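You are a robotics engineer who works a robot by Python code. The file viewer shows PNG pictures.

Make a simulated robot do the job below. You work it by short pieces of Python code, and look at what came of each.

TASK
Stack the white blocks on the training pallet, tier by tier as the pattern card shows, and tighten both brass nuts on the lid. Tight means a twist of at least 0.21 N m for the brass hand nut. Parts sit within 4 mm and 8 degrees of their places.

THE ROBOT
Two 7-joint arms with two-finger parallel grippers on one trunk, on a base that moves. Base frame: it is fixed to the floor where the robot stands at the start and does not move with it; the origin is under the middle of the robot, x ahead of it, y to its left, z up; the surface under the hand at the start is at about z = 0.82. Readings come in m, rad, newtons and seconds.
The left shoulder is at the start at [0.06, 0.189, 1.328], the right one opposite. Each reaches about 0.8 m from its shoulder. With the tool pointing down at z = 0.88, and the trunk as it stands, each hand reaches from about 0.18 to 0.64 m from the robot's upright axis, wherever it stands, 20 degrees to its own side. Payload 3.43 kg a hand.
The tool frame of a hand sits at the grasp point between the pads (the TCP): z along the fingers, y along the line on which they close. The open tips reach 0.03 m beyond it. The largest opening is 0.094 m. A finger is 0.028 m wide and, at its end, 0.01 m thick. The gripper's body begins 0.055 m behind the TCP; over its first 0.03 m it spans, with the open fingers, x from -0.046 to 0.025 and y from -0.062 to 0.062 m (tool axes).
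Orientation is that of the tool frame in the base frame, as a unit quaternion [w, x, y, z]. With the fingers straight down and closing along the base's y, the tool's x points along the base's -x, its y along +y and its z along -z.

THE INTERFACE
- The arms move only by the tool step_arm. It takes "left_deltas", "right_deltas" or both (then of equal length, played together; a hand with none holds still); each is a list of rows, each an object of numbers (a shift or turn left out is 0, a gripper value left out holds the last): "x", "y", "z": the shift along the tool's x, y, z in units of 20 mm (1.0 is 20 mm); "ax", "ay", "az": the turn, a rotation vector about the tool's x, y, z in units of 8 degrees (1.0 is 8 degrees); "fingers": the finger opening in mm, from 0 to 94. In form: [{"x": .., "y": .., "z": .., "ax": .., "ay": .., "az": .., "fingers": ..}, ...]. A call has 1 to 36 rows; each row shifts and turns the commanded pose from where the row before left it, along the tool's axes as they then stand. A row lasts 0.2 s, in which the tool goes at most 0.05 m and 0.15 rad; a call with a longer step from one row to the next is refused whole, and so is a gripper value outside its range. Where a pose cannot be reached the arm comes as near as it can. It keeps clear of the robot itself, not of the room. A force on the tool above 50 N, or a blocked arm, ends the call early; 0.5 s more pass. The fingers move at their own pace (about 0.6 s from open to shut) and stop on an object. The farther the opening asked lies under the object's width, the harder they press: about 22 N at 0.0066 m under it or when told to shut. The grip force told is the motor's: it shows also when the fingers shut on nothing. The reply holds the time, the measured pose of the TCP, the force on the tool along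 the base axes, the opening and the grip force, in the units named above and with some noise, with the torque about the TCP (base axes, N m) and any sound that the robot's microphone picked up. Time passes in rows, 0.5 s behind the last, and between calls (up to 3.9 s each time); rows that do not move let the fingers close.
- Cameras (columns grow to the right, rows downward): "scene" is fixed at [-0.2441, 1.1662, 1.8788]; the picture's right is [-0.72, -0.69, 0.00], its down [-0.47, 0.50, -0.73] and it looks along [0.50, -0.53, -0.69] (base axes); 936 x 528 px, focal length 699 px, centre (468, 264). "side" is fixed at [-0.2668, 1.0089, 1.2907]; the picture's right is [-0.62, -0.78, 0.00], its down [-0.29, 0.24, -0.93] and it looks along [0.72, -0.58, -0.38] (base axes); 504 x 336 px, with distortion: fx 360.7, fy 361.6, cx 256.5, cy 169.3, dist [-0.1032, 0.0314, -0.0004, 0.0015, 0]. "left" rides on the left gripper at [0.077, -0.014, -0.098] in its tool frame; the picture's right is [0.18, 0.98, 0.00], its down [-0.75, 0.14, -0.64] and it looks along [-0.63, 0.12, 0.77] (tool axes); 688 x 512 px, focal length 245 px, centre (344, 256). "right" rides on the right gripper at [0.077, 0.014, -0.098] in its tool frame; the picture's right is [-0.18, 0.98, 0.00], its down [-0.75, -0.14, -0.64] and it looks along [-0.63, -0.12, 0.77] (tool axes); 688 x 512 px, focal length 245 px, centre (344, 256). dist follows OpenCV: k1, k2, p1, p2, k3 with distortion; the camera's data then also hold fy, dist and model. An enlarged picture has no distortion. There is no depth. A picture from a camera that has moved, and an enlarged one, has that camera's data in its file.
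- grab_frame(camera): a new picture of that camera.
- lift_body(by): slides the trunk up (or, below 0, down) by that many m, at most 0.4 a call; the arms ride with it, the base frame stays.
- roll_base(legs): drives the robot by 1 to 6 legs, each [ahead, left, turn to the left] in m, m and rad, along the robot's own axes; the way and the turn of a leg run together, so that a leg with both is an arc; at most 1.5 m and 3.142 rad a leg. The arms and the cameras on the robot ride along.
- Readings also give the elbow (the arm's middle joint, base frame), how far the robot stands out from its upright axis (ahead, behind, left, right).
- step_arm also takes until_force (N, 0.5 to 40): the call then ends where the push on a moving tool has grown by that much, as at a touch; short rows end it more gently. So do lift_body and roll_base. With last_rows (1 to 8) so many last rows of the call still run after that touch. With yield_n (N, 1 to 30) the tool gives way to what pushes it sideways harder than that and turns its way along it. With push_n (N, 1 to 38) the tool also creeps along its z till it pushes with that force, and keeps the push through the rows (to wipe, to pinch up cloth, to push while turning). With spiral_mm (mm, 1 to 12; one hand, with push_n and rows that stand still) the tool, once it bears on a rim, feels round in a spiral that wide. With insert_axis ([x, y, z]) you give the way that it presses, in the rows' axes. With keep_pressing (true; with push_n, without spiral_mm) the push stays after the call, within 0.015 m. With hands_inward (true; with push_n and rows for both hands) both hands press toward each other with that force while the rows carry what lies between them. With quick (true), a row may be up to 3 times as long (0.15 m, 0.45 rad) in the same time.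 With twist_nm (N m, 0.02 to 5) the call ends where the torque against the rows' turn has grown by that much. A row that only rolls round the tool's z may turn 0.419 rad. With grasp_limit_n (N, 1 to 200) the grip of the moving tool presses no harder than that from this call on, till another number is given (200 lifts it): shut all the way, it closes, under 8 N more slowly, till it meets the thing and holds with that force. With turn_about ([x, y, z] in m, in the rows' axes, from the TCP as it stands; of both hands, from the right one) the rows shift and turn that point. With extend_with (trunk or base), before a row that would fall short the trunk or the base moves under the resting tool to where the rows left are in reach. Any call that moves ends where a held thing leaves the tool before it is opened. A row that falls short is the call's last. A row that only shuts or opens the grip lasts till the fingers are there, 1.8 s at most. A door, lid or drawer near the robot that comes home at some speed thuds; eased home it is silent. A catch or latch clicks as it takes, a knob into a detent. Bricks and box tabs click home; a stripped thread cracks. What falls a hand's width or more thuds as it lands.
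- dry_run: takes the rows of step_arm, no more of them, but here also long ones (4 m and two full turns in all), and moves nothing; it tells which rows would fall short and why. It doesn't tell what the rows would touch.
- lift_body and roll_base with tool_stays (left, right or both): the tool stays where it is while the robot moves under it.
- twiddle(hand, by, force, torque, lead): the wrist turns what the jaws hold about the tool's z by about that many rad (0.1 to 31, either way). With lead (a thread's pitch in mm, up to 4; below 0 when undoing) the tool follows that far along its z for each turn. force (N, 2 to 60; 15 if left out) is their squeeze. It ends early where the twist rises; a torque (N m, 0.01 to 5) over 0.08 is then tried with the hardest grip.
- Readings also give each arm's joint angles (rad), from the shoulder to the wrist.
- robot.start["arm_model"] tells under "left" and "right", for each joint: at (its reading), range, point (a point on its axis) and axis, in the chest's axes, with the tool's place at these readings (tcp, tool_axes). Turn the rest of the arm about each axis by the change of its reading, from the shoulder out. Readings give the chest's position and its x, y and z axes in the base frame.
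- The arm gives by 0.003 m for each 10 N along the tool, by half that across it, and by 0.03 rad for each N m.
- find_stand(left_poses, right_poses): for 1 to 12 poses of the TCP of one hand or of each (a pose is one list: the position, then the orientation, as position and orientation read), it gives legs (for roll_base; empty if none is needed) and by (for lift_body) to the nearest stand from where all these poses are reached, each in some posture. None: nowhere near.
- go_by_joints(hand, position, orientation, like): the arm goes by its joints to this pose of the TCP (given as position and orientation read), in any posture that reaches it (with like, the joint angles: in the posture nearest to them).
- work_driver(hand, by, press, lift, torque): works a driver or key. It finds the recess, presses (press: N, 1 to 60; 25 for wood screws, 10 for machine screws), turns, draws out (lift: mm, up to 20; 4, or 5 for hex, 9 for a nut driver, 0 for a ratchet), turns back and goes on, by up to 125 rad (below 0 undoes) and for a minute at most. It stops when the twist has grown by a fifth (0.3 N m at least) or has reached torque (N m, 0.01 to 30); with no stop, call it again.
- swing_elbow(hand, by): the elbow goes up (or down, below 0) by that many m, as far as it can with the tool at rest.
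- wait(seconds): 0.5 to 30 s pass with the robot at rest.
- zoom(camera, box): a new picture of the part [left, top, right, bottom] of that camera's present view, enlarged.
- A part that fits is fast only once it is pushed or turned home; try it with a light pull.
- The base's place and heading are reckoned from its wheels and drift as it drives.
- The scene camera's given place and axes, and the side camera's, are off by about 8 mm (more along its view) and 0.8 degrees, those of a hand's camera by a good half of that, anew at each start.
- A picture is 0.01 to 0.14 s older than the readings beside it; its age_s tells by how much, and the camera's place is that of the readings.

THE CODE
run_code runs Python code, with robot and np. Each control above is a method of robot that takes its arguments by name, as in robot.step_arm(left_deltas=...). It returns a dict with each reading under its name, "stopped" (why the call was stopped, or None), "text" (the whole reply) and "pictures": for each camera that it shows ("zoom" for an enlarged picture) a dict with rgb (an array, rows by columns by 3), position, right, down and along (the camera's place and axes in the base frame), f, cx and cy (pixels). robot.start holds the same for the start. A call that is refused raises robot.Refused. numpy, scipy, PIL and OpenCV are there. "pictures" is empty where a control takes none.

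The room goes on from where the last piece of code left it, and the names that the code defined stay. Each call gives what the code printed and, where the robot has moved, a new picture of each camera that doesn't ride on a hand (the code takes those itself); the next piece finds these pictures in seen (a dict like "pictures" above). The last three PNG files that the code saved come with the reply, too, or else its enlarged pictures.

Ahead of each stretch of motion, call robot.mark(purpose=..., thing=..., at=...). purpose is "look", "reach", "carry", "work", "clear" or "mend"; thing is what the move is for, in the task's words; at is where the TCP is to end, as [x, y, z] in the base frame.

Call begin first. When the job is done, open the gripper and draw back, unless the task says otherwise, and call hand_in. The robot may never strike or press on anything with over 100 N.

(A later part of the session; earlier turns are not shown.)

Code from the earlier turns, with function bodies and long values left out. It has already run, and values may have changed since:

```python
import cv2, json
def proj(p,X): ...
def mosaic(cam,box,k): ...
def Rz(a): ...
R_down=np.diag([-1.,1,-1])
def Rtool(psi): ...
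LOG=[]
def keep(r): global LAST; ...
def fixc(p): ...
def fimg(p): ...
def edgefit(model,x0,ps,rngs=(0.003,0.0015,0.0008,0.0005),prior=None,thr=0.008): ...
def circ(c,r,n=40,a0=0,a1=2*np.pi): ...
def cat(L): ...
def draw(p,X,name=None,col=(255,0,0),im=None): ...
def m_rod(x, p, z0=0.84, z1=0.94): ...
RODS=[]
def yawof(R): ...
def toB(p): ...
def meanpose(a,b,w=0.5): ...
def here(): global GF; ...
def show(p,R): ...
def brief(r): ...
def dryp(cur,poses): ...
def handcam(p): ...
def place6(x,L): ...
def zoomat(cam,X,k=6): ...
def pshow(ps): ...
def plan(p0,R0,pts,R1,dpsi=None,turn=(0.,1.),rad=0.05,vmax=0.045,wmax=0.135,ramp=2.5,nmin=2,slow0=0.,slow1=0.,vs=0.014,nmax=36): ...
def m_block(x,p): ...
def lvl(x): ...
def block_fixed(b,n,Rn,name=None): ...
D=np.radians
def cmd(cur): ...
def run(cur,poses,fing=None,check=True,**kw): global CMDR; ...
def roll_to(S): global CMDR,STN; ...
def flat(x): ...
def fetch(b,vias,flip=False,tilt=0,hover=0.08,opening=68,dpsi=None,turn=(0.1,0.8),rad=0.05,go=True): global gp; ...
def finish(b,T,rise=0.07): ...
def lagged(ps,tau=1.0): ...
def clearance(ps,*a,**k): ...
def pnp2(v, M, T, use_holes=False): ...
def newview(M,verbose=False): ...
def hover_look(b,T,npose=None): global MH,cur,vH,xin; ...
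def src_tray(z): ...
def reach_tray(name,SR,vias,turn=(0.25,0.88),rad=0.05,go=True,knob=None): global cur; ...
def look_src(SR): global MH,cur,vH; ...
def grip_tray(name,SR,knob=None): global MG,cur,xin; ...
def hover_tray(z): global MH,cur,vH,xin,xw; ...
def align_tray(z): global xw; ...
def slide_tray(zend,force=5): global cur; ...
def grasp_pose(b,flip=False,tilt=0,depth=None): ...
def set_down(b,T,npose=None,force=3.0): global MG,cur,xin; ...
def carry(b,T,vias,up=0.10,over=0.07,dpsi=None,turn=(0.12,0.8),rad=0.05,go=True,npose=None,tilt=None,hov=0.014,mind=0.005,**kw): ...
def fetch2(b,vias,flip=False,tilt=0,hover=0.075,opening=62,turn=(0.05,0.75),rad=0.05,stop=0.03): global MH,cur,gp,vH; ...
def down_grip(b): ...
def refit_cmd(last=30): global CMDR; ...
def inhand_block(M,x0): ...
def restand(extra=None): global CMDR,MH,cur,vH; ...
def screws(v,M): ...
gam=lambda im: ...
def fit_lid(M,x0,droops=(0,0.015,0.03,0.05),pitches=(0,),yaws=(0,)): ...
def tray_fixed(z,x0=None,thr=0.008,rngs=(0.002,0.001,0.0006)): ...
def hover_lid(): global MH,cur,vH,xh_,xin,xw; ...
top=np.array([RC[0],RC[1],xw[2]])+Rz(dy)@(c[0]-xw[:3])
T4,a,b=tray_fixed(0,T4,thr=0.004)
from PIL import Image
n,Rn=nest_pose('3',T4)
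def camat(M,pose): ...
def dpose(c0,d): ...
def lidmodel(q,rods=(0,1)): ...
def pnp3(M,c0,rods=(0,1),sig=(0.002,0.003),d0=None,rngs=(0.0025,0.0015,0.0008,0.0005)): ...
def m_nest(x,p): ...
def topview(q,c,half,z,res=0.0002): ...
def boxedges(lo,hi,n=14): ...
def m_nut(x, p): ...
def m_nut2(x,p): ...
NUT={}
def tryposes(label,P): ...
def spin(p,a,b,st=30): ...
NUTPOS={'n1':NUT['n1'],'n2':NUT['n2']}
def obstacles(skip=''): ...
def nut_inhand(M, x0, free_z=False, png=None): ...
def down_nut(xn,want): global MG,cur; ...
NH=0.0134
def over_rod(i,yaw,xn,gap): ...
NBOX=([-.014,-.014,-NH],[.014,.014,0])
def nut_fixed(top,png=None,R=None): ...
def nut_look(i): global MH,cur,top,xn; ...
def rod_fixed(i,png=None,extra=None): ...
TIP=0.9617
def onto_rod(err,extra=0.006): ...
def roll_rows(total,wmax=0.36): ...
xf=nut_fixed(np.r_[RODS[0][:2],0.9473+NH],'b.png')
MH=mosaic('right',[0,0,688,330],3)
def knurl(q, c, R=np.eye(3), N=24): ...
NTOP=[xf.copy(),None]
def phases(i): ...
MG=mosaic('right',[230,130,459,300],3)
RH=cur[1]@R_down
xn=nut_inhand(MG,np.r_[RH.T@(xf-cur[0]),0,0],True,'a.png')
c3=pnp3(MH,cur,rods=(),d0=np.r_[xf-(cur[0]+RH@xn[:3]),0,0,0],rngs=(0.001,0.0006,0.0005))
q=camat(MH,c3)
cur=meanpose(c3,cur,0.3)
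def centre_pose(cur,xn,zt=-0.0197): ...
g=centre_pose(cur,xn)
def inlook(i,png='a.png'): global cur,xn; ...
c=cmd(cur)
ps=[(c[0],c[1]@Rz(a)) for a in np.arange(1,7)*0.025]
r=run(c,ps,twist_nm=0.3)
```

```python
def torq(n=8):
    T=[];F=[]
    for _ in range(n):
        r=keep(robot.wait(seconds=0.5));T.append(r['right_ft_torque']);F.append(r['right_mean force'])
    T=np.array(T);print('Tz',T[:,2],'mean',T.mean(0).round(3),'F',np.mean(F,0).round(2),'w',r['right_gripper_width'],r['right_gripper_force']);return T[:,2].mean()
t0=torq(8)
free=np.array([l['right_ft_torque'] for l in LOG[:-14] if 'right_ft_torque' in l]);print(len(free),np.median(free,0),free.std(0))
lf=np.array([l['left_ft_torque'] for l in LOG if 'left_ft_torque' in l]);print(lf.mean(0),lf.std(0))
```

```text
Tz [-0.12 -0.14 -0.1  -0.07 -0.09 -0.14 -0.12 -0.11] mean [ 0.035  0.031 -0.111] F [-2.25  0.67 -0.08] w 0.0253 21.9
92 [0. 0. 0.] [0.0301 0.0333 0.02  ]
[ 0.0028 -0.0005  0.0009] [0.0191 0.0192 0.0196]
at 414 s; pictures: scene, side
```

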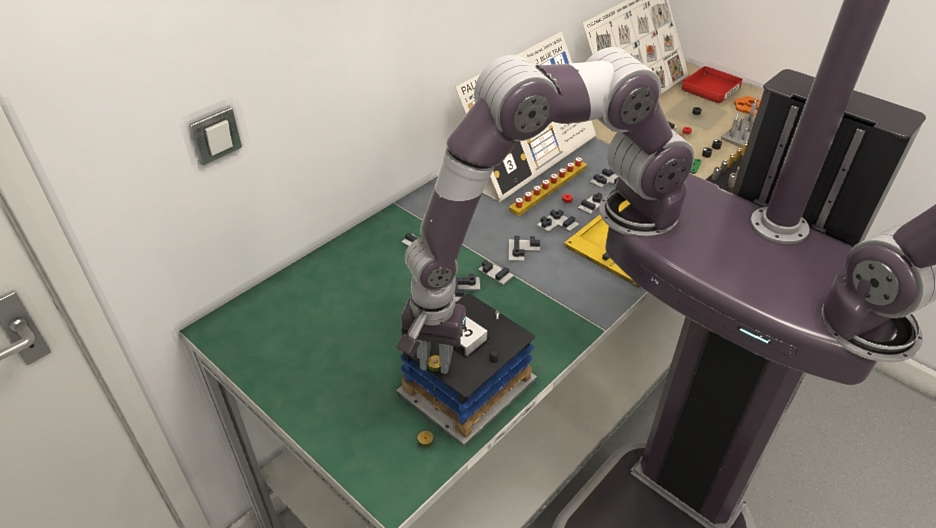

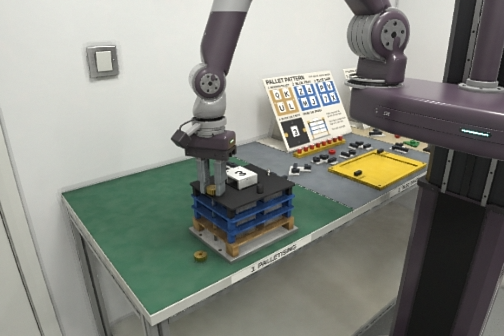

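```python
def inlook(i,png='a.png',zt=-0.0194):
    global xn,cur
    cur=here();MG=mosaic('right',[230,130,459,300],3);xn=nut_inhand(MG,np.r_[0,0,zt,0,0],False,png);k=knurl(handcam(MG),xn[:3])
    print(show(*cur),'knurl in hand',k,'world by hand',round((k[0]+np.degrees(yawof(cur[1])))%15,2),'scene',knurl(fixc(zoomat('scene',NTOP[i])),NTOP[i]))
inlook(0)
c=cmd(cur);ps=[(c[0],c[1]@Rz(a)) for a in np.arange(1,11)*0.025]
r=run(c,ps,twist_nm=0.41);inlook(0,'b.png')
```

```text
nut in H [ -2.28   0.29 -16.61] [-0.03  1.63] [(95, 136, 0.6)]
[0.3416 0.6454 0.981 ] yaw -58.16 zaxis [-1.3 -0.9] knurl in hand (4.69, 0.098) world by hand 6.53 scene (5.8, 0.027)
time_s 417.8; stopped stopped in row 9 (right hand): the torque grew by the amount asked; the commanded pose is now the measured one; position [0.3496, 0.6427, 0.9811]; wrist_force [0.3, -1.1, 0.5]; ft_torque [-0.07, -0.06, -0.01]; gripper_width 0.0253; gripper_force 22.2; joint angles [0.394, 0.56, 0.654, 1.567, -0.002, 0.365, 2.4]; trunk travel left (down, up) [-0.842, 0.148]
  >> right joints allow a turn about the tool's z of: [0.524, -5.411]
  >> stopped in row 9 (right hand): the torque grew by the amount asked; the commanded pose is now the measured one
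nut in H [ -0.63   0.03 -19.34] [0.01 0.09] [(88, 136, 0.7)]
[0.3424 0.6448 0.9803] yaw -68.58 zaxis [-0.3 -5.5] knurl in hand (9.74, 0.069) world by hand 1.16 scene (1.54, 0.05)
at 418 s; pictures: scene, side, a.png, b.png
```

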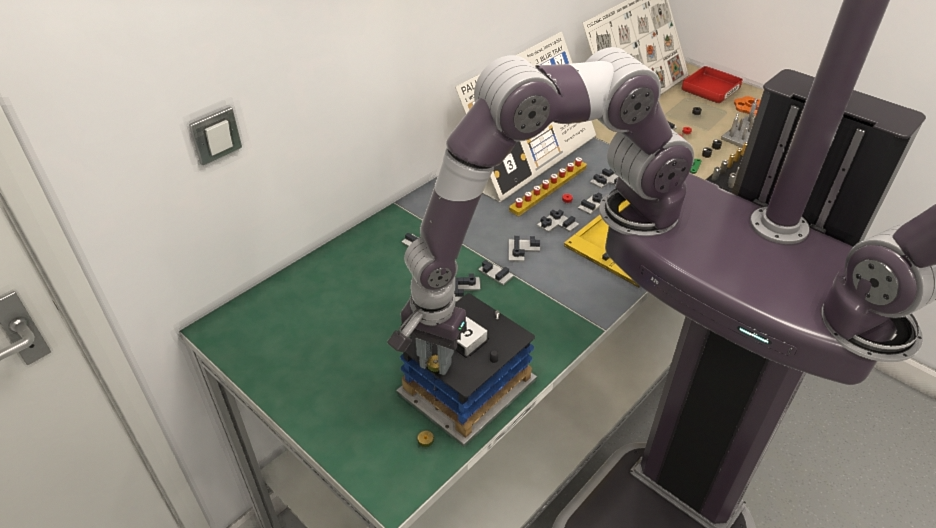

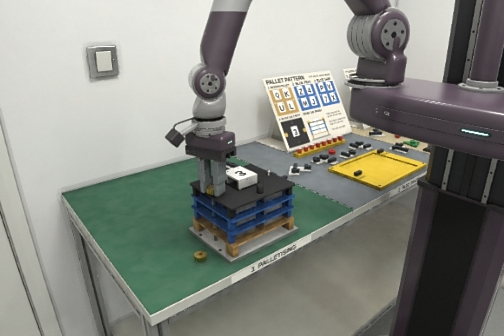

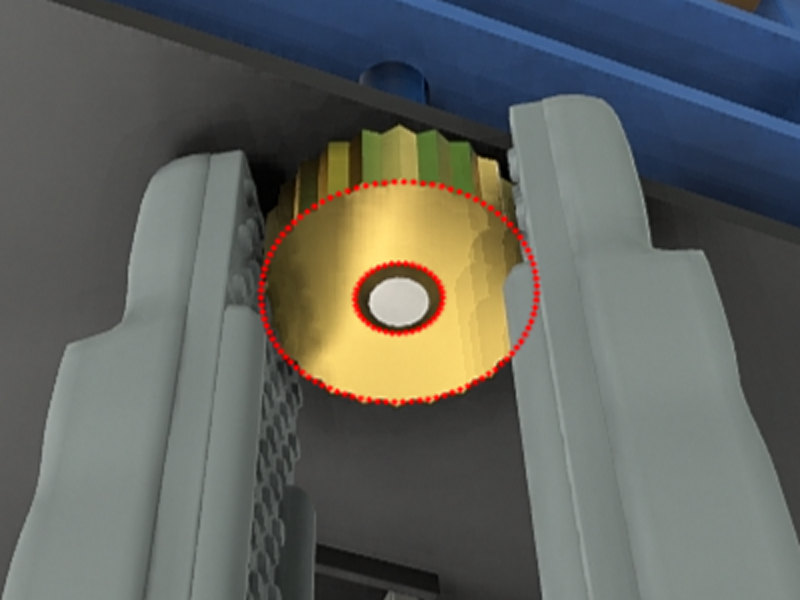

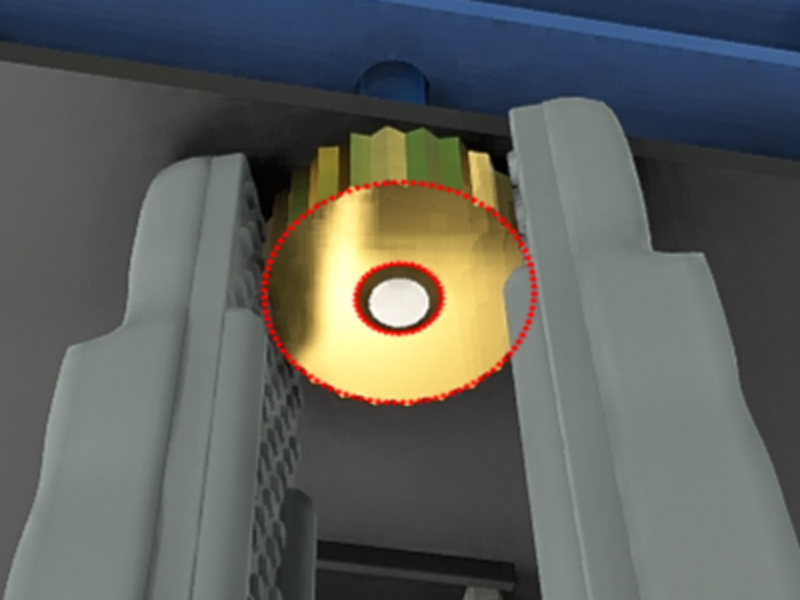

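```python
CMDR=cur[1].copy();c=cmd(cur);ps=[(c[0],c[1]@Rz(a)) for a in np.arange(1,6)*0.008]
r=run(c,ps,twist_nm=0.36);t=torq(4);inlook(0,'b.png')
```

```text
time_s 418.9; stopped stopped in row 4 (right hand): the torque grew by the amount asked; the commanded pose is now the measured one; position [0.3496, 0.6428, 0.9811]; wrist_force [-0.6, 0.1, 2.5]; ft_torque [-0.03, -0.06, 0.04]; gripper_width 0.0253; gripper_force 22.2; joint angles [0.394, 0.562, 0.654, 1.566, -0.003, 0.367, 2.405]; trunk travel left (down, up) [-0.842, 0.148]
  >> right joints allow a turn about the tool's z of: [0.524, -5.411]
  >> stopped in row 4 (right hand): the torque grew by the amount asked; the commanded pose is now the measured one
Tz [0.02 0.12 0.07 0.16] mean [-0.002 -0.045  0.092] F [-0.39 -0.16  1.98] w 0.0252 22.1
nut in H [ -0.54   0.05 -19.37] [0.04 0.05] [(97, 136, 0.74)]
[0.3424 0.645  0.9802] yaw -68.57 zaxis [ 0.9 -7.1] knurl in hand (9.44, 0.07) world by hand 0.87 scene (1.3, 0.05)
at 421 s; pictures: scene, side, b.png
```

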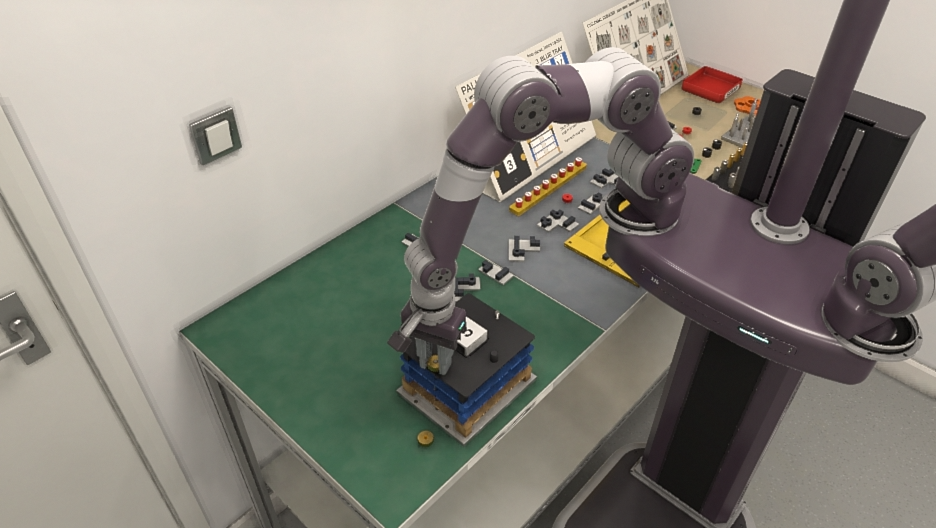

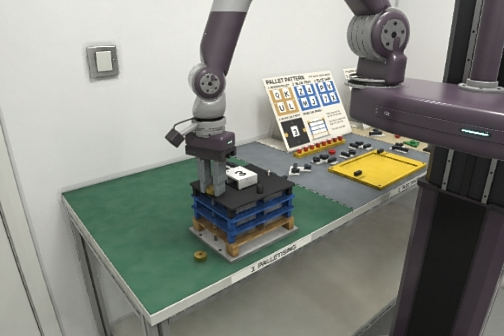

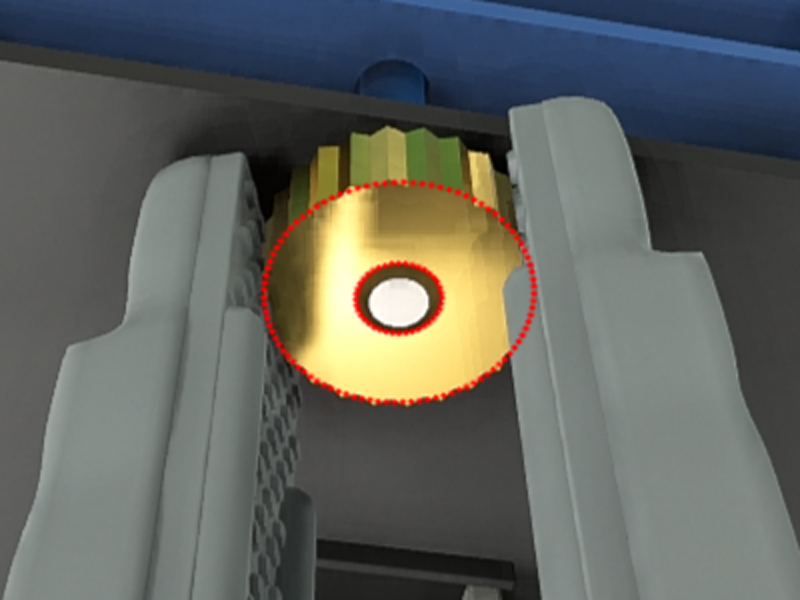

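```python
CMDR=cur[1].copy();c=cmd(cur);ps=[(c[0],c[1]@Rz(a)) for a in (0.005,0.010,0.014)]
r=run(c,ps);t=torq(6);inlook(0,'b.png')
```

```text
time_s 421.7; stopped None; position [0.3496, 0.6428, 0.981]; wrist_force [0.9, -0.2, 1.5]; ft_torque [0.03, 0.08, 0.37]; gripper_width 0.0253; gripper_force 21.9; joint angles [0.393, 0.562, 0.653, 1.566, -0.007, 0.368, 2.41]; trunk travel left (down, up) [-0.842, 0.148]
  >> right joints allow a turn about the tool's z of: [0.524, -5.411]
Tz [0.29 0.28 0.19 0.11 0.19 0.22] mean [0.013 0.028 0.213] F [-0.15 -0.43  1.76] w 0.0253 21.8
nut in H [ -0.51   0.03 -19.37] [0.02 0.03] [(96, 136, 0.7)]
[0.3424 0.6454 0.9812] yaw -69.23 zaxis [ 1.9 -7.9] knurl in hand (9.79, 0.069) world by hand 0.56 scene (1.17, 0.041)
at 425 s; pictures: scene, side, b.png
```

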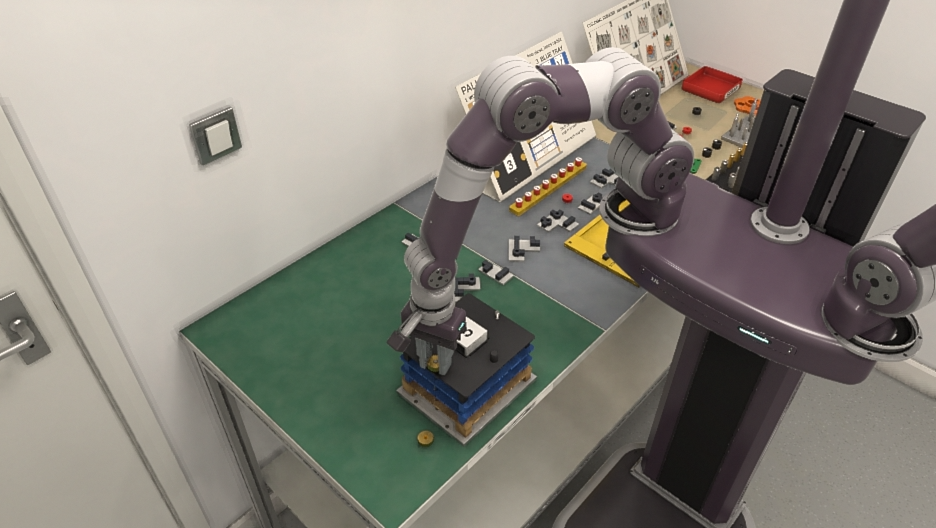

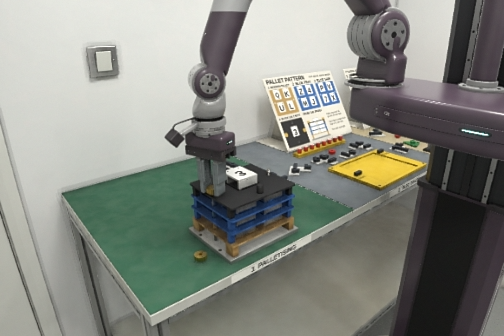

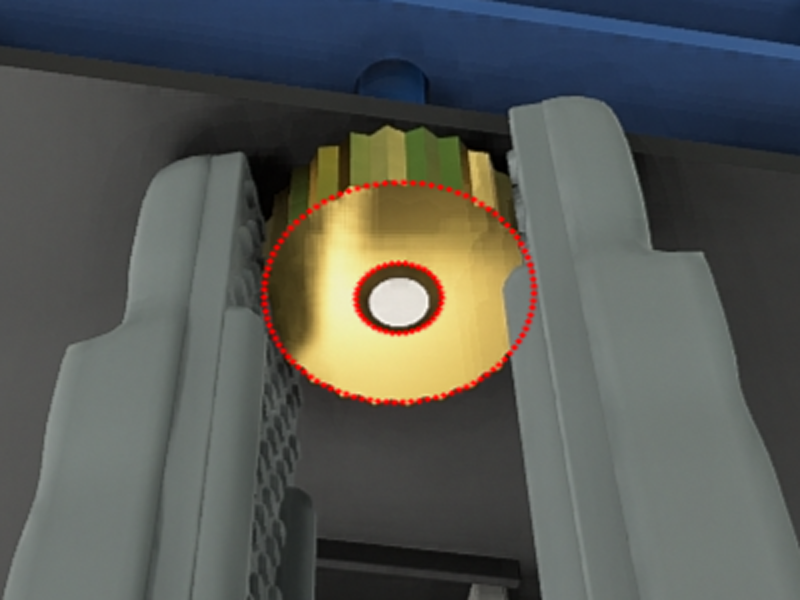

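```python
NUTPOS['nL']=NTOP[0]
x,info=edgefit(m_nut,NUT['n1'],[fixc(zoomat(cam,NUT['n1'])) for cam in ('scene','side')],rngs=(0.002,0.0012,0.0007));print(x,info)
yaw1=T4[3]-np.pi/2;R1=Rtool(yaw1);RH1=R1@R_down
want=np.array([0.007,0,-0.0197]);gp=(NUT['n1']-RH1@want,R1);out=-RH1[:,0]
cur=here();cur=(NTOP[0]-cur[1]@R_down@xn[:3],cur[1]);CMDR=cur[1]@Rz(0.008);c=cmd(cur)
hv=gp[0]+out*0.007+[0,0,0.022]
ps=plan(c[0],c[1],[c[0]+[-0.004,0.009,0.014],np.r_[(hv+out*0.006)[:2],0.995],hv+out*0.003+[0,0,0.03],hv],R1,turn=(0.15,0.6),rad=0.04,vmax=0.026,ramp=3,slow1=0.005)
pshow(ps);print(clearance(ps,0.042));print(clearance([ps[-1],(gp[0]+[0,0,0.008],R1),gp],0.042,skip='n1'));print(dryp(c,ps+[gp]))
```

```text
[0.3113 0.7042 0.8333] [(29, 40, 0.53), (31, 40, 0.42)]
    [0.342 0.648 0.984] -69.7
    [0.337 0.658 0.99 ] -69.7
    [0.329 0.678 0.994] -70.4
    [0.32  0.702 0.993] -76.8
    [0.312 0.72  0.978] -83.8
    [0.311 0.723 0.952] -88.3
    [0.311 0.722 0.926] -88.3
    [0.311 0.72  0.901] -88.3
    [0.311 0.719 0.885] -88.3
    [0.311 0.719 0.877] -88.3
    [0.311 0.718 0.875] -88.3
clearance [('nL', np.float64(6.3), 'f1', 1.0), ('tray', np.float64(6.3), 'f2', 0.0), ('sides', np.float64(6.5), 'f1', 0.0), ('n1', np.float64(13.6), 'f2', 10.0)] rows 11
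clearance [('nL', np.float64(6.3), 'f1', 1.5), ('tray', np.float64(6.3), 'f2', 0.0), ('sides', np.float64(6.5), 'f1', 0.0), ('n1', np.float64(13.9), 'f2', 13.0)] rows 14
0.006334510952249973
clearance [('nL', np.float64(7.9), 'bump', 1.0), ('sides', np.float64(8.2), 'bump', 1.0), ('tray', np.float64(8.3), 'bump', 1.0), ('rods', np.float64(18.2), 'bump', 1.0)] rows 3
clearance [('nL', np.float64(7.9), 'bump', 5.0), ('sides', np.float64(8.3), 'bump', 5.0), ('tray', np.float64(8.4), 'bump', 5.0), ('rods', np.float64(18.2), 'bump', 5.0)] rows 6
0.007862379942142811
every row is in reach
at 425 s; pictures: scene, side, 1171_zoom.png, 1172_zoom.png
```

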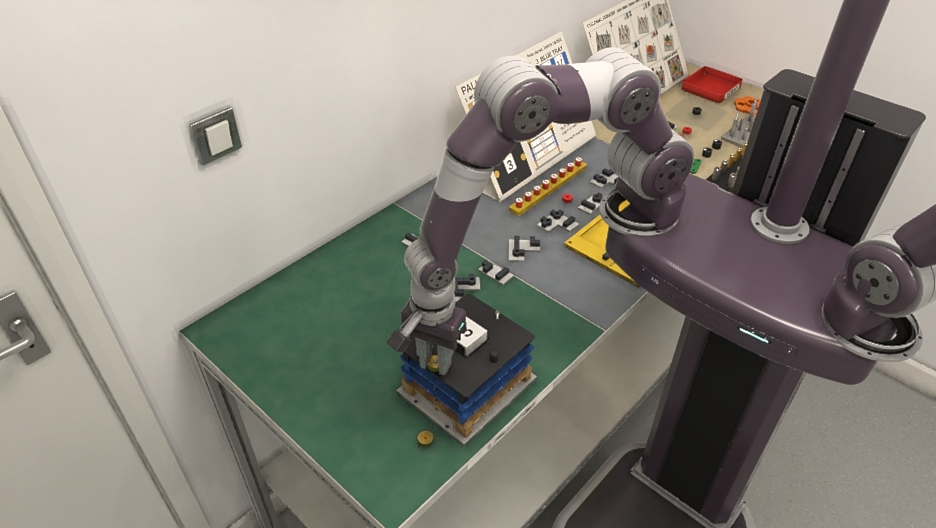

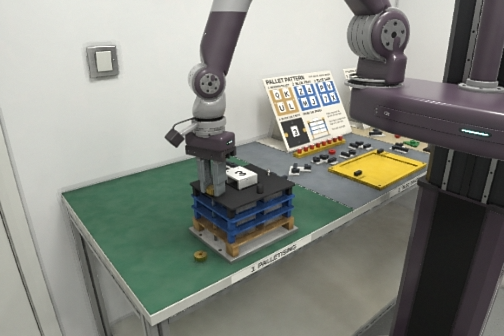

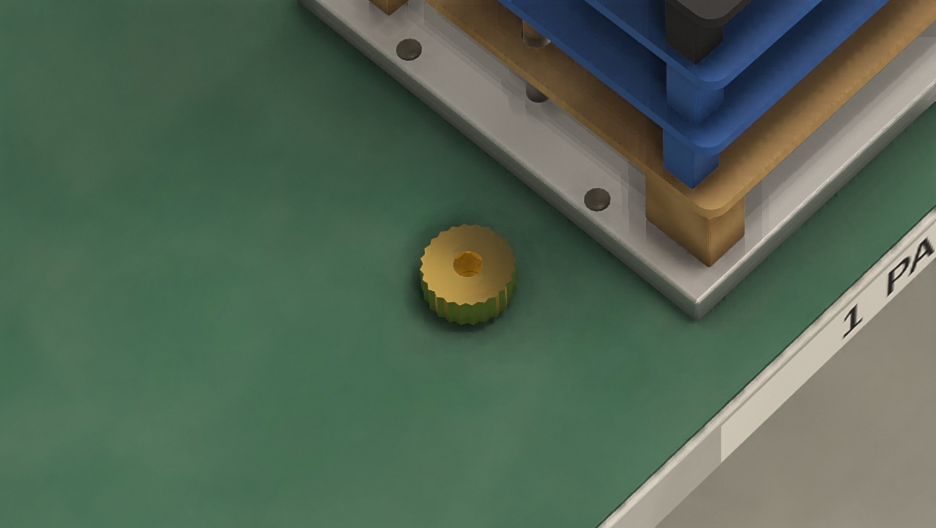

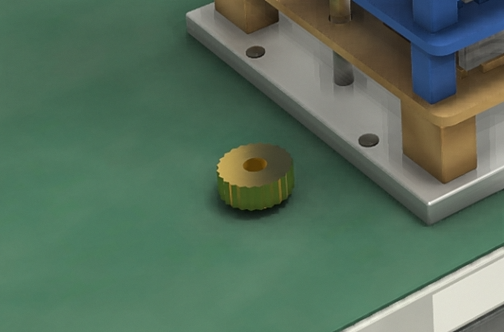

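```python
c=cmd(cur);up_=c[0]+[-0.002,0.005,0.018]
robot.mark(purpose='clear',thing='brass nut',at=toB(up_))
ps=plan(c[0],c[1],[up_],c[1],vmax=0.02,ramp=2);run(c,[c]+ps,fing=[42]+[None]*len(ps),until_force=8)
cur=here();print(show(*cur));CMDR=cur[1].copy()
print(knurl(fixc(zoomat('scene',NTOP[0])),NTOP[0]))
c=cmd(cur)
ps=plan(c[0],c[1],[np.r_[(hv+out*0.006)[:2],c[0][2]],hv+out*0.003+[0,0,0.03],hv],R1,turn=(0.0,0.55),rad=0.045,vmax=0.026,ramp=3,slow1=0.005)
d=clearance(ps,0.042);assert d>0.008
robot.mark(purpose='reach',thing='brass nut',at=toB(gp[0]))
run(c,ps);cur=here();print(show(*cur),'aim',hv)
MH=mosaic('right',[0,0,688,330],3);RH=cur[1]@R_down;xe=np.r_[RH.T@(NUT['n1']-cur[0]),0,0];print('expected',(xe[:3]*1000).round(2))
xn=nut_inhand(MH,xe,False,'a.png');xn2=nut_inhand(MH,xn,True)
ims=[]
for cam in ('scene','side'):
    q=fixc(zoomat(cam,np.array([cur[0]+[0,0,0.13],cur[0]-[0,0,0.05],cur[0]+[0,-0.07,0.07]])));im=gam(q['rgb']);ims.append(cv2.resize(im,None,fx=600/im.shape[0],fy=600/im.shape[0]))
Image.fromarray(np.hstack([ims[0][:,230:-230],ims[1][:,150:-150]])).save('b.png')
```

```text
time_s 426.4; stopped None; position [0.3488, 0.6474, 0.9978]; wrist_force [0.9, -1.2, 0.2]; ft_torque [0.01, 0.01, -0.01]; gripper_width 0.0425; gripper_force 0.0; joint angles [0.382, 0.525, 0.634, 1.578, -0.009, 0.412, 2.431]; trunk travel left (down, up) [-0.842, 0.148]
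  >> right joints allow a turn about the tool's z of: [0.524, -5.411]
[0.3413 0.6506 0.9979] yaw -69.32 zaxis [ 1.5 -9.1]
(0.3, 0.042)
clearance [('nL', np.float64(9.6), 'f2', 0.0), ('n1', np.float64(13.6), 'f2', 10.0), ('sides', np.float64(15.2), 'bump', 10.0), ('tray', np.float64(15.3), 'bump', 10.0)] rows 11
clearance [('nL', np.float64(9.6), 'f2', 0.0), ('n1', np.float64(13.8), 'f2', 13.0), ('sides', np.float64(15.2), 'bump', 13.0), ('tray', np.float64(15.3), 'bump', 13.0)] rows 14
time_s 428.9; stopped None; position [0.3186, 0.7165, 0.8759]; wrist_force [0.2, -0.2, 0.9]; ft_torque [0.0, -0.01, 0.04]; gripper_width 0.0425; gripper_force 0.0; joint angles [0.262, 1.025, 0.553, 1.159, 0.0, 0.401, 2.875]; trunk travel left (down, up) [-0.842, 0.148]
  >> right joints allow a turn about the tool's z of: [0.0, -5.76]
[0.3107 0.7194 0.876 ] yaw -88.30 zaxis [1.2 1. ] aim [0.3108 0.7183 0.8751]
expected [ 15.17   0.02 -42.55]
nut in H [ 15.52   0.54 -42.56] [-0.03 -0.01] [(113, 136, 0.61)]
nut in H [ 15.31   0.57 -42.25] [-0.05 -0.03] [(118, 136, 0.67)]
at 429 s; pictures: scene, side, a.png, b.png
```

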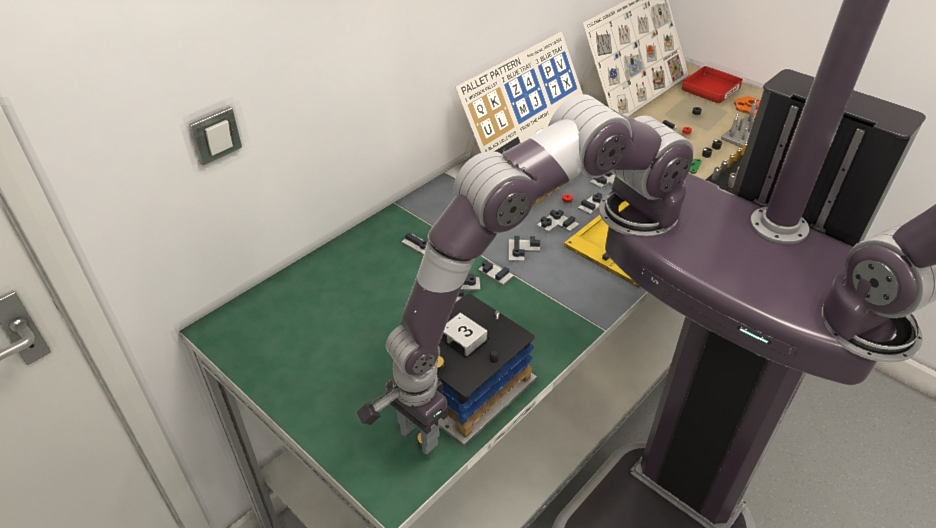

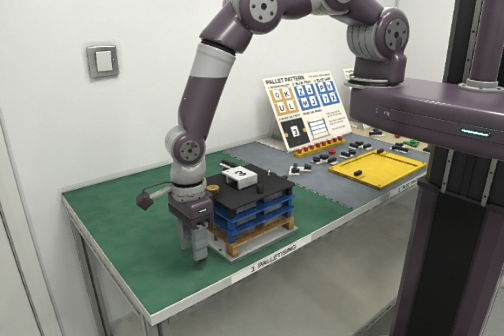

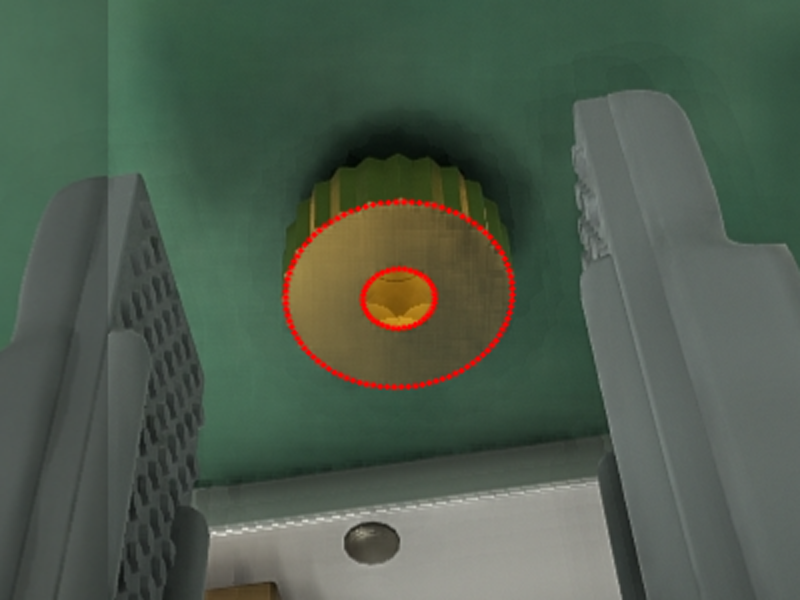

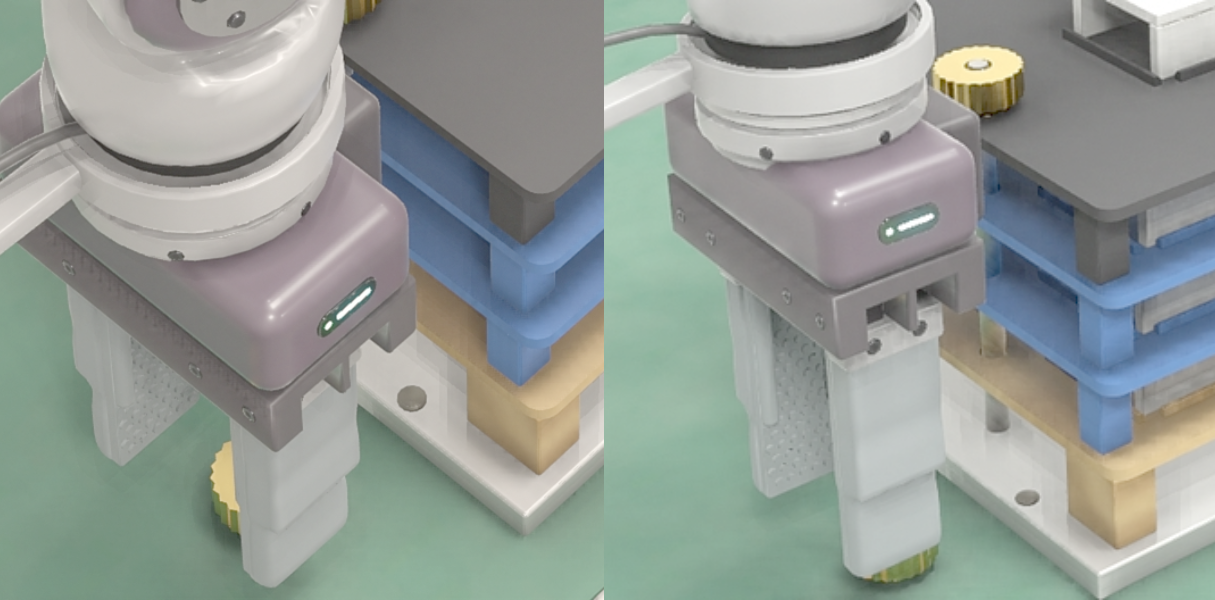

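```python
want=np.array([0.007,0,-0.0200]);xn=down_nut((xn+xn2)/2,want)
```

```text
time_s 430.5; stopped None; position [0.3194, 0.7074, 0.8538]; wrist_force [0.7, -0.6, 0.0]; ft_torque [0.05, 0.02, 0.02]; gripper_width 0.0425; gripper_force 0.0; joint angles [0.269, 1.075, 0.565, 1.136, 0.0, 0.361, 2.868]; trunk travel left (down, up) [-0.842, 0.148]
  >> right joints allow a turn about the tool's z of: [0.0, -5.76]
nut in H [  5.46   0.42 -18.63] [-0.02  0.07] [(105, 136, 0.61)]
[0.311  0.7102 0.8535] yaw -88.31 zaxis [1.1 0.9]
at 430 s; pictures: scene, side, a.png
```

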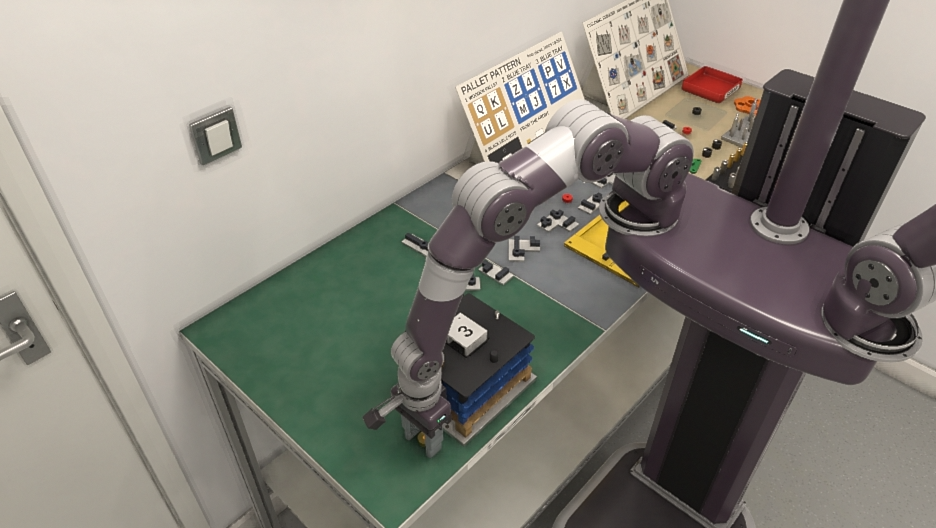

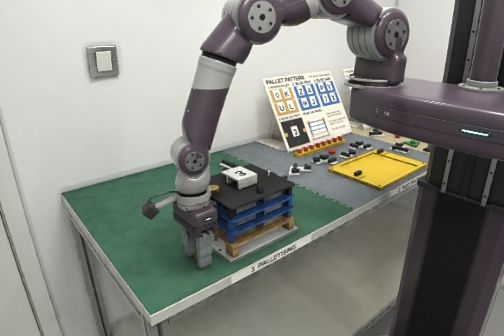

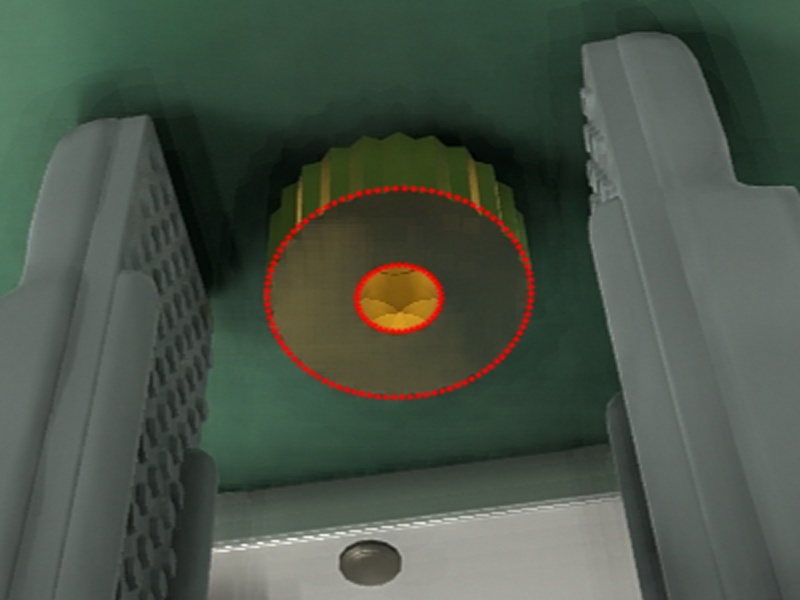

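```python
c=cmd(cur);run(c,[c],fing=[0]);cur=here();print(show(*cur))
def nut_inhand(M,x0,free_z=False,png=None):
    h=handcam(M);fimg(h);x00=np.array(x0,float)
    def m(x,p):
        a=cat([circ([0,0,0],0.0043,60),circ([0,0,0],0.0135,48,-0.9,0.9),circ([0,0,0],0.0135,48,np.pi-0.9,np.pi+0.9)])
        return place6([x[0],x[1],x[2],0,x[3],x[4]],a)+(None,)
    x,info=edgefit(m,x0,[h],rngs=(0.002,0.0012,0.0008),prior=[.01,.01,.01 if free_z else 0.00002,.002,.002])
    print('nut in H',(x[:3]*1000).round(2),np.degrees(x[3:]).round(2),info)
    if png:
        im=draw(h,m(x,None)[0][::2]);u,v=proj(h,x[:3])[0];Image.fromarray(cv2.resize(cv2.getRectSubPix(im,(400,300),(float(u),float(v))),None,fx=2,fy=2,interpolation=cv2.INTER_CUBIC)).save(png)
    return x
MG=mosaic('right',[230,130,459,300],3);xn=nut_inhand(MG,np.r_[0.0063,0,0.8334-cur[0][2],0,0],False,'a.png');nut_inhand(MG,xn,True)
tp=over_rod(1,D(105),xn,0.0);c=cmd(cur)
ps=plan(c[0],c[1],[c[0]+[0,0.008,0.03],c[0]+[0,0.008,0.19],tp[0]+[-0.002,0.015,0.05],tp[0]+[0,0,0.03],tp[0]+[0,0,0.011]],tp[1],dpsi=D(193),turn=(0.19,0.95),rad=0.06,vmax=0.036,wmax=0.145,ramp=2.5,slow0=0.012,slow1=0.005)
print(clearance(ps[2:],0.027,held=(np.r_[xn[:3],0,0,0],)+NBOX,skip='n1'));print(dryp(c,ps+[tp]));pshow(ps)
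Rr=np.r_[RODS[1][:2],0.983]
for lo in (-100,-110,-120,-130): print(lo,dryp(c,[ps[i] for i in range(0,len(ps),3)]+[tp]+spin(Rr,105,lo))[:150])
for hi in (190,200,210,220,230): print(hi,dryp(c,[ps[i] for i in range(0,len(ps),3)]+[tp]+spin(Rr,105,hi))[:150])
```

```text
time_s 431.3; stopped None; position [0.3194, 0.7075, 0.8537]; wrist_force [-0.2, -0.1, 0.1]; ft_torque [0.02, 0.0, 0.01]; gripper_width 0.0252; gripper_force 21.9; joint angles [0.269, 1.075, 0.565, 1.136, 0.003, 0.361, 2.866]; trunk travel left (down, up) [-0.842, 0.148]
  >> left_mean force: [-0.44, 0.34, -0.06]
  >> right_mean force: [-0.04, 0.15, -0.05]
  >> right joints allow a turn about the tool's z of: [0.0, -5.76]
[0.311  0.7103 0.8533] yaw -88.32 zaxis [-0.8  1.1]
nut in H [  6.95  -0.   -19.92] [-0.01 -0.05] [(126, 156, 0.63)]
nut in H [  6.23   0.13 -18.99] [-0.01 -0.04] [(124, 156, 0.59)]
clearance [('nL', np.float64(10.7), 'bump', 0.0), ('sides', np.float64(11.2), 'bump', 0.0), ('tray', np.float64(11.3), 'bump', 0.0), ('rods', np.float64(11.4), 'held', 29.0)] rows 30
clearance [('nL', np.float64(10.7), 'bump', 0.0), ('sides', np.float64(11.2), 'bump', 0.0), ('tray', np.float64(11.3), 'bump', 0.0), ('rods', np.float64(11.6), 'held', 32.0)] rows 33
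0.010728393237460837
every row is in reach
    [0.311 0.711 0.856] -88.3
    [0.311 0.712 0.862] -88.3
    [0.311 0.714 0.875] -88.3
    [0.311 0.716 0.898] -88.3
    [0.311 0.718 0.932] -88.3
    [0.311 0.718 0.966] -83.1
    [0.311 0.718 0.985] -74.8
    [0.311 0.717 0.998] -66.5
    [0.312 0.715 1.009] -58.2
    [0.312 0.71  1.02 ] -49.9
    [0.313 0.703 1.029] -41.6
    [0.315 0.694 1.036] -33.2
    [0.316 0.684 1.04 ] -24.9
    [0.318 0.673 1.043] -16.6
    [0.32  0.662 1.044] -8.3
    [0.322 0.651 1.044] -0.0
    [0.324 0.64  1.044] 8.3
    [0.325 0.628 1.044] 16.6
    [0.327 0.617 1.044] 24.9
    [0.329 0.606 1.044] 33.2
    [0.331 0.595 1.044] 41.5
    [0.333 0.583 1.044] 49.8
    [0.334 0.572 1.044] 58.1
    [0.336 0.561 1.045] 66.4
    [0.338 0.55  1.045] 74.8
    [0.34  0.538 1.045] 83.1
    [0.342 0.525 1.044] 91.4
    [0.345 0.507 1.042] 99.7
    [0.348 0.484 1.031] 104.9
    [0.349 0.48  1.015] 105.0
    [0.349 0.479 1.008] 105.0
    [0.349 0.479 1.006] 105.0
-100 every row is in reach
-110 every row is in reach
-120 every row is in reach
-130 every row is in reach
190 every row is in reach
200 every row is in reach
210 every row is in reach
220 every row is in reach
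230 every row is in reach
at 431 s; pictures: scene, side, a.png
```

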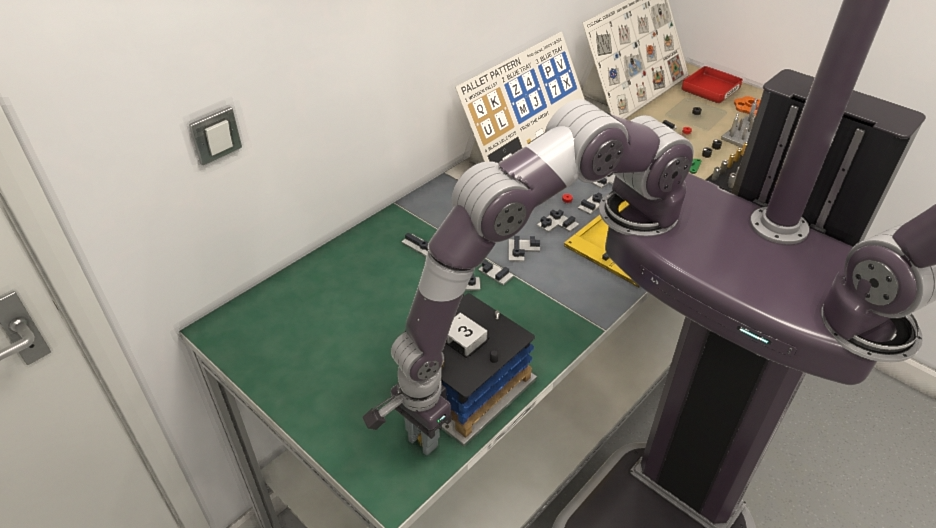

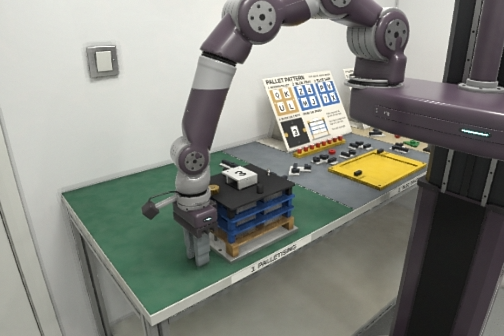

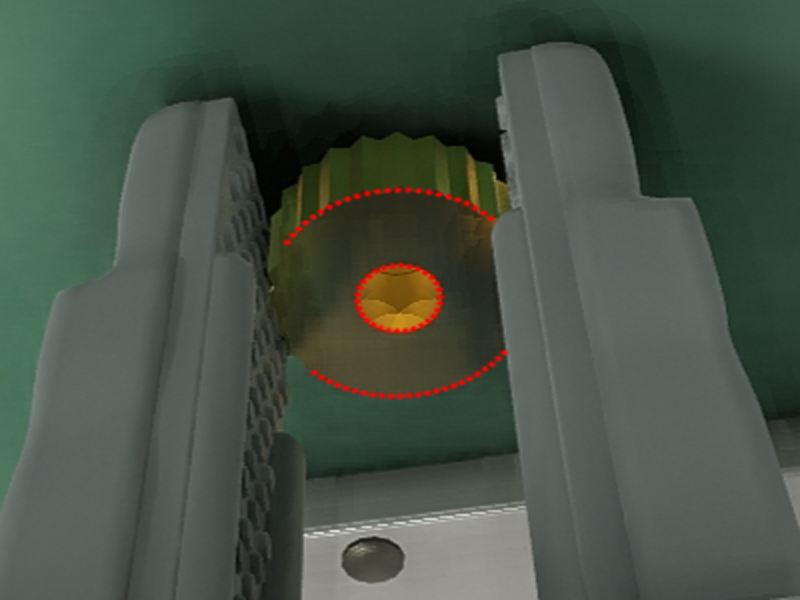

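```python
xn=np.r_[0.0066,0,-0.0195,0,0];tp=over_rod(1,D(105),xn,0.0);c=cmd(cur)
ps=plan(c[0],c[1],[c[0]+[0,0.008,0.03],c[0]+[0,0.008,0.18],tp[0]+[-0.002,0.015,0.042],tp[0]+[0,0,0.028],tp[0]+[0,0,0.012]],tp[1],dpsi=D(193),turn=(0.2,0.95),rad=0.055,vmax=0.036,wmax=0.145,ramp=2.5,slow0=0.012,slow1=0.005)
d=clearance(ps[2:],0.027,held=(np.r_[xn[:3],0,0,0],)+NBOX,skip='n1');assert d>0.008
robot.mark(purpose='carry',thing='brass nut',at=toB(tp[0]))
run(c,ps);NUTPOS.pop('n1')
X3=block_fixed('3',n,Rn);X3[:3]-=np.array([-0.0004,0.0003,0.0003])
def lidmodel(q,rods=(0,1)):
    # block 3's top, the tight left nut, and the asked rods
    L=[m_block(X3,None)[:3],circ(NTOP[0],0.0043,30),circ(NTOP[0],0.0135,48)]
    for i in rods:
        if i==1: m=m_rod(RODS[1],q,0.949,0.953);L.append(tuple(x_[::3] for x_ in m[:3]))
    return cat(L)
def nut_look(i,rods=()):
    global cur,xn,MH,top
    MH=mosaic('right',[0,0,688,330],3);c0=here();cur=pnp3(MH,c0,rods=rods,rngs=(0.002,0.001,0.0005));xn=nut_inhand(MH,xn,False)
    top=cur[0]+cur[1]@R_down@xn[:3];ref=np.r_[RODS[i][:2],TIP+NH];print(show(*cur))
    print('hand cam: nut - rod (mm)',((top-ref)*1000).round(2),' readings:',((c0[0]+c0[1]@R_down@xn[:3]-ref)*1000).round(2))
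    xf=nut_fixed(top,'b.png');print('fixed: nut - rod (mm)',((xf-ref)*1000).round(2))
    q=camat(MH,cur);Image.fromarray(cv2.resize(gam(draw(q,lidmodel(q)[0])),None,fx=0.6,fy=0.6,interpolation=cv2.INTER_AREA)).save('a.png')
    return top-ref,xf-ref
e1,e2=nut_look(1)
```

```text
clearance [('nL', np.float64(10.7), 'bump', 0.0), ('sides', np.float64(11.2), 'bump', 0.0), ('tray', np.float64(11.3), 'bump', 0.0), ('rods', np.float64(12.4), 'held', 29.0)] rows 30
clearance [('nL', np.float64(10.7), 'bump', 0.0), ('sides', np.float64(11.2), 'bump', 0.0), ('tray', np.float64(11.3), 'bump', 0.0), ('rods', np.float64(12.6), 'held', 32.0)] rows 33
time_s 433.6; stopped stopped in row 10 (right hand): the held thing left the tool; the commanded pose is now the measured one; position [0.3208, 0.7146, 0.9931]; wrist_force [-0.3, -0.6, 0.0]; ft_torque [0.02, 0.02, -0.01]; gripper_width 0.0; gripper_force 15.8; joint angles [0.269, 0.688, 0.541, 1.374, 0.005, 0.538, 2.529]; trunk travel left (down, up) [-0.842, 0.148]
  >> right joints allow a turn about the tool's z of: [0.349, -5.411]
  >> heard: thud
  >> stopped in row 10 (right hand): the held thing left the tool; the commanded pose is now the measured one
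3 fixed cams: off nest (mm) [0.18 0.62 0.13] deg [ 0.01 -0.24 -0.3 ] [(96, 104, 0.37), (95, 104, 0.33)]
pnp3 edges 0 11 d [-0.99  0.68 -0.4  -0.41  0.1  -0.1 ]
nut in H [  7.12   0.49 -19.5 ] [-0. -0.] [(6, 156, 0.38)]
[0.311  0.7177 0.9926] yaw -69.09 zaxis [-2.9 -0.3]
hand cam: nut - rod (mm) [-33.15 225.3   -2.05]  readings: [-32.15 224.63  -1.66]
fixed cams: nut top [0.3155 0.7103 0.9719] vs guess [ 1.56 -0.84 -1.14] [(8, 136, 0.77), (19, 136, 0.73)]
fixed: nut - rod (mm) [-31.59 224.46  -3.19]
at 434 s; pictures: scene, side, b.png, a.png
```

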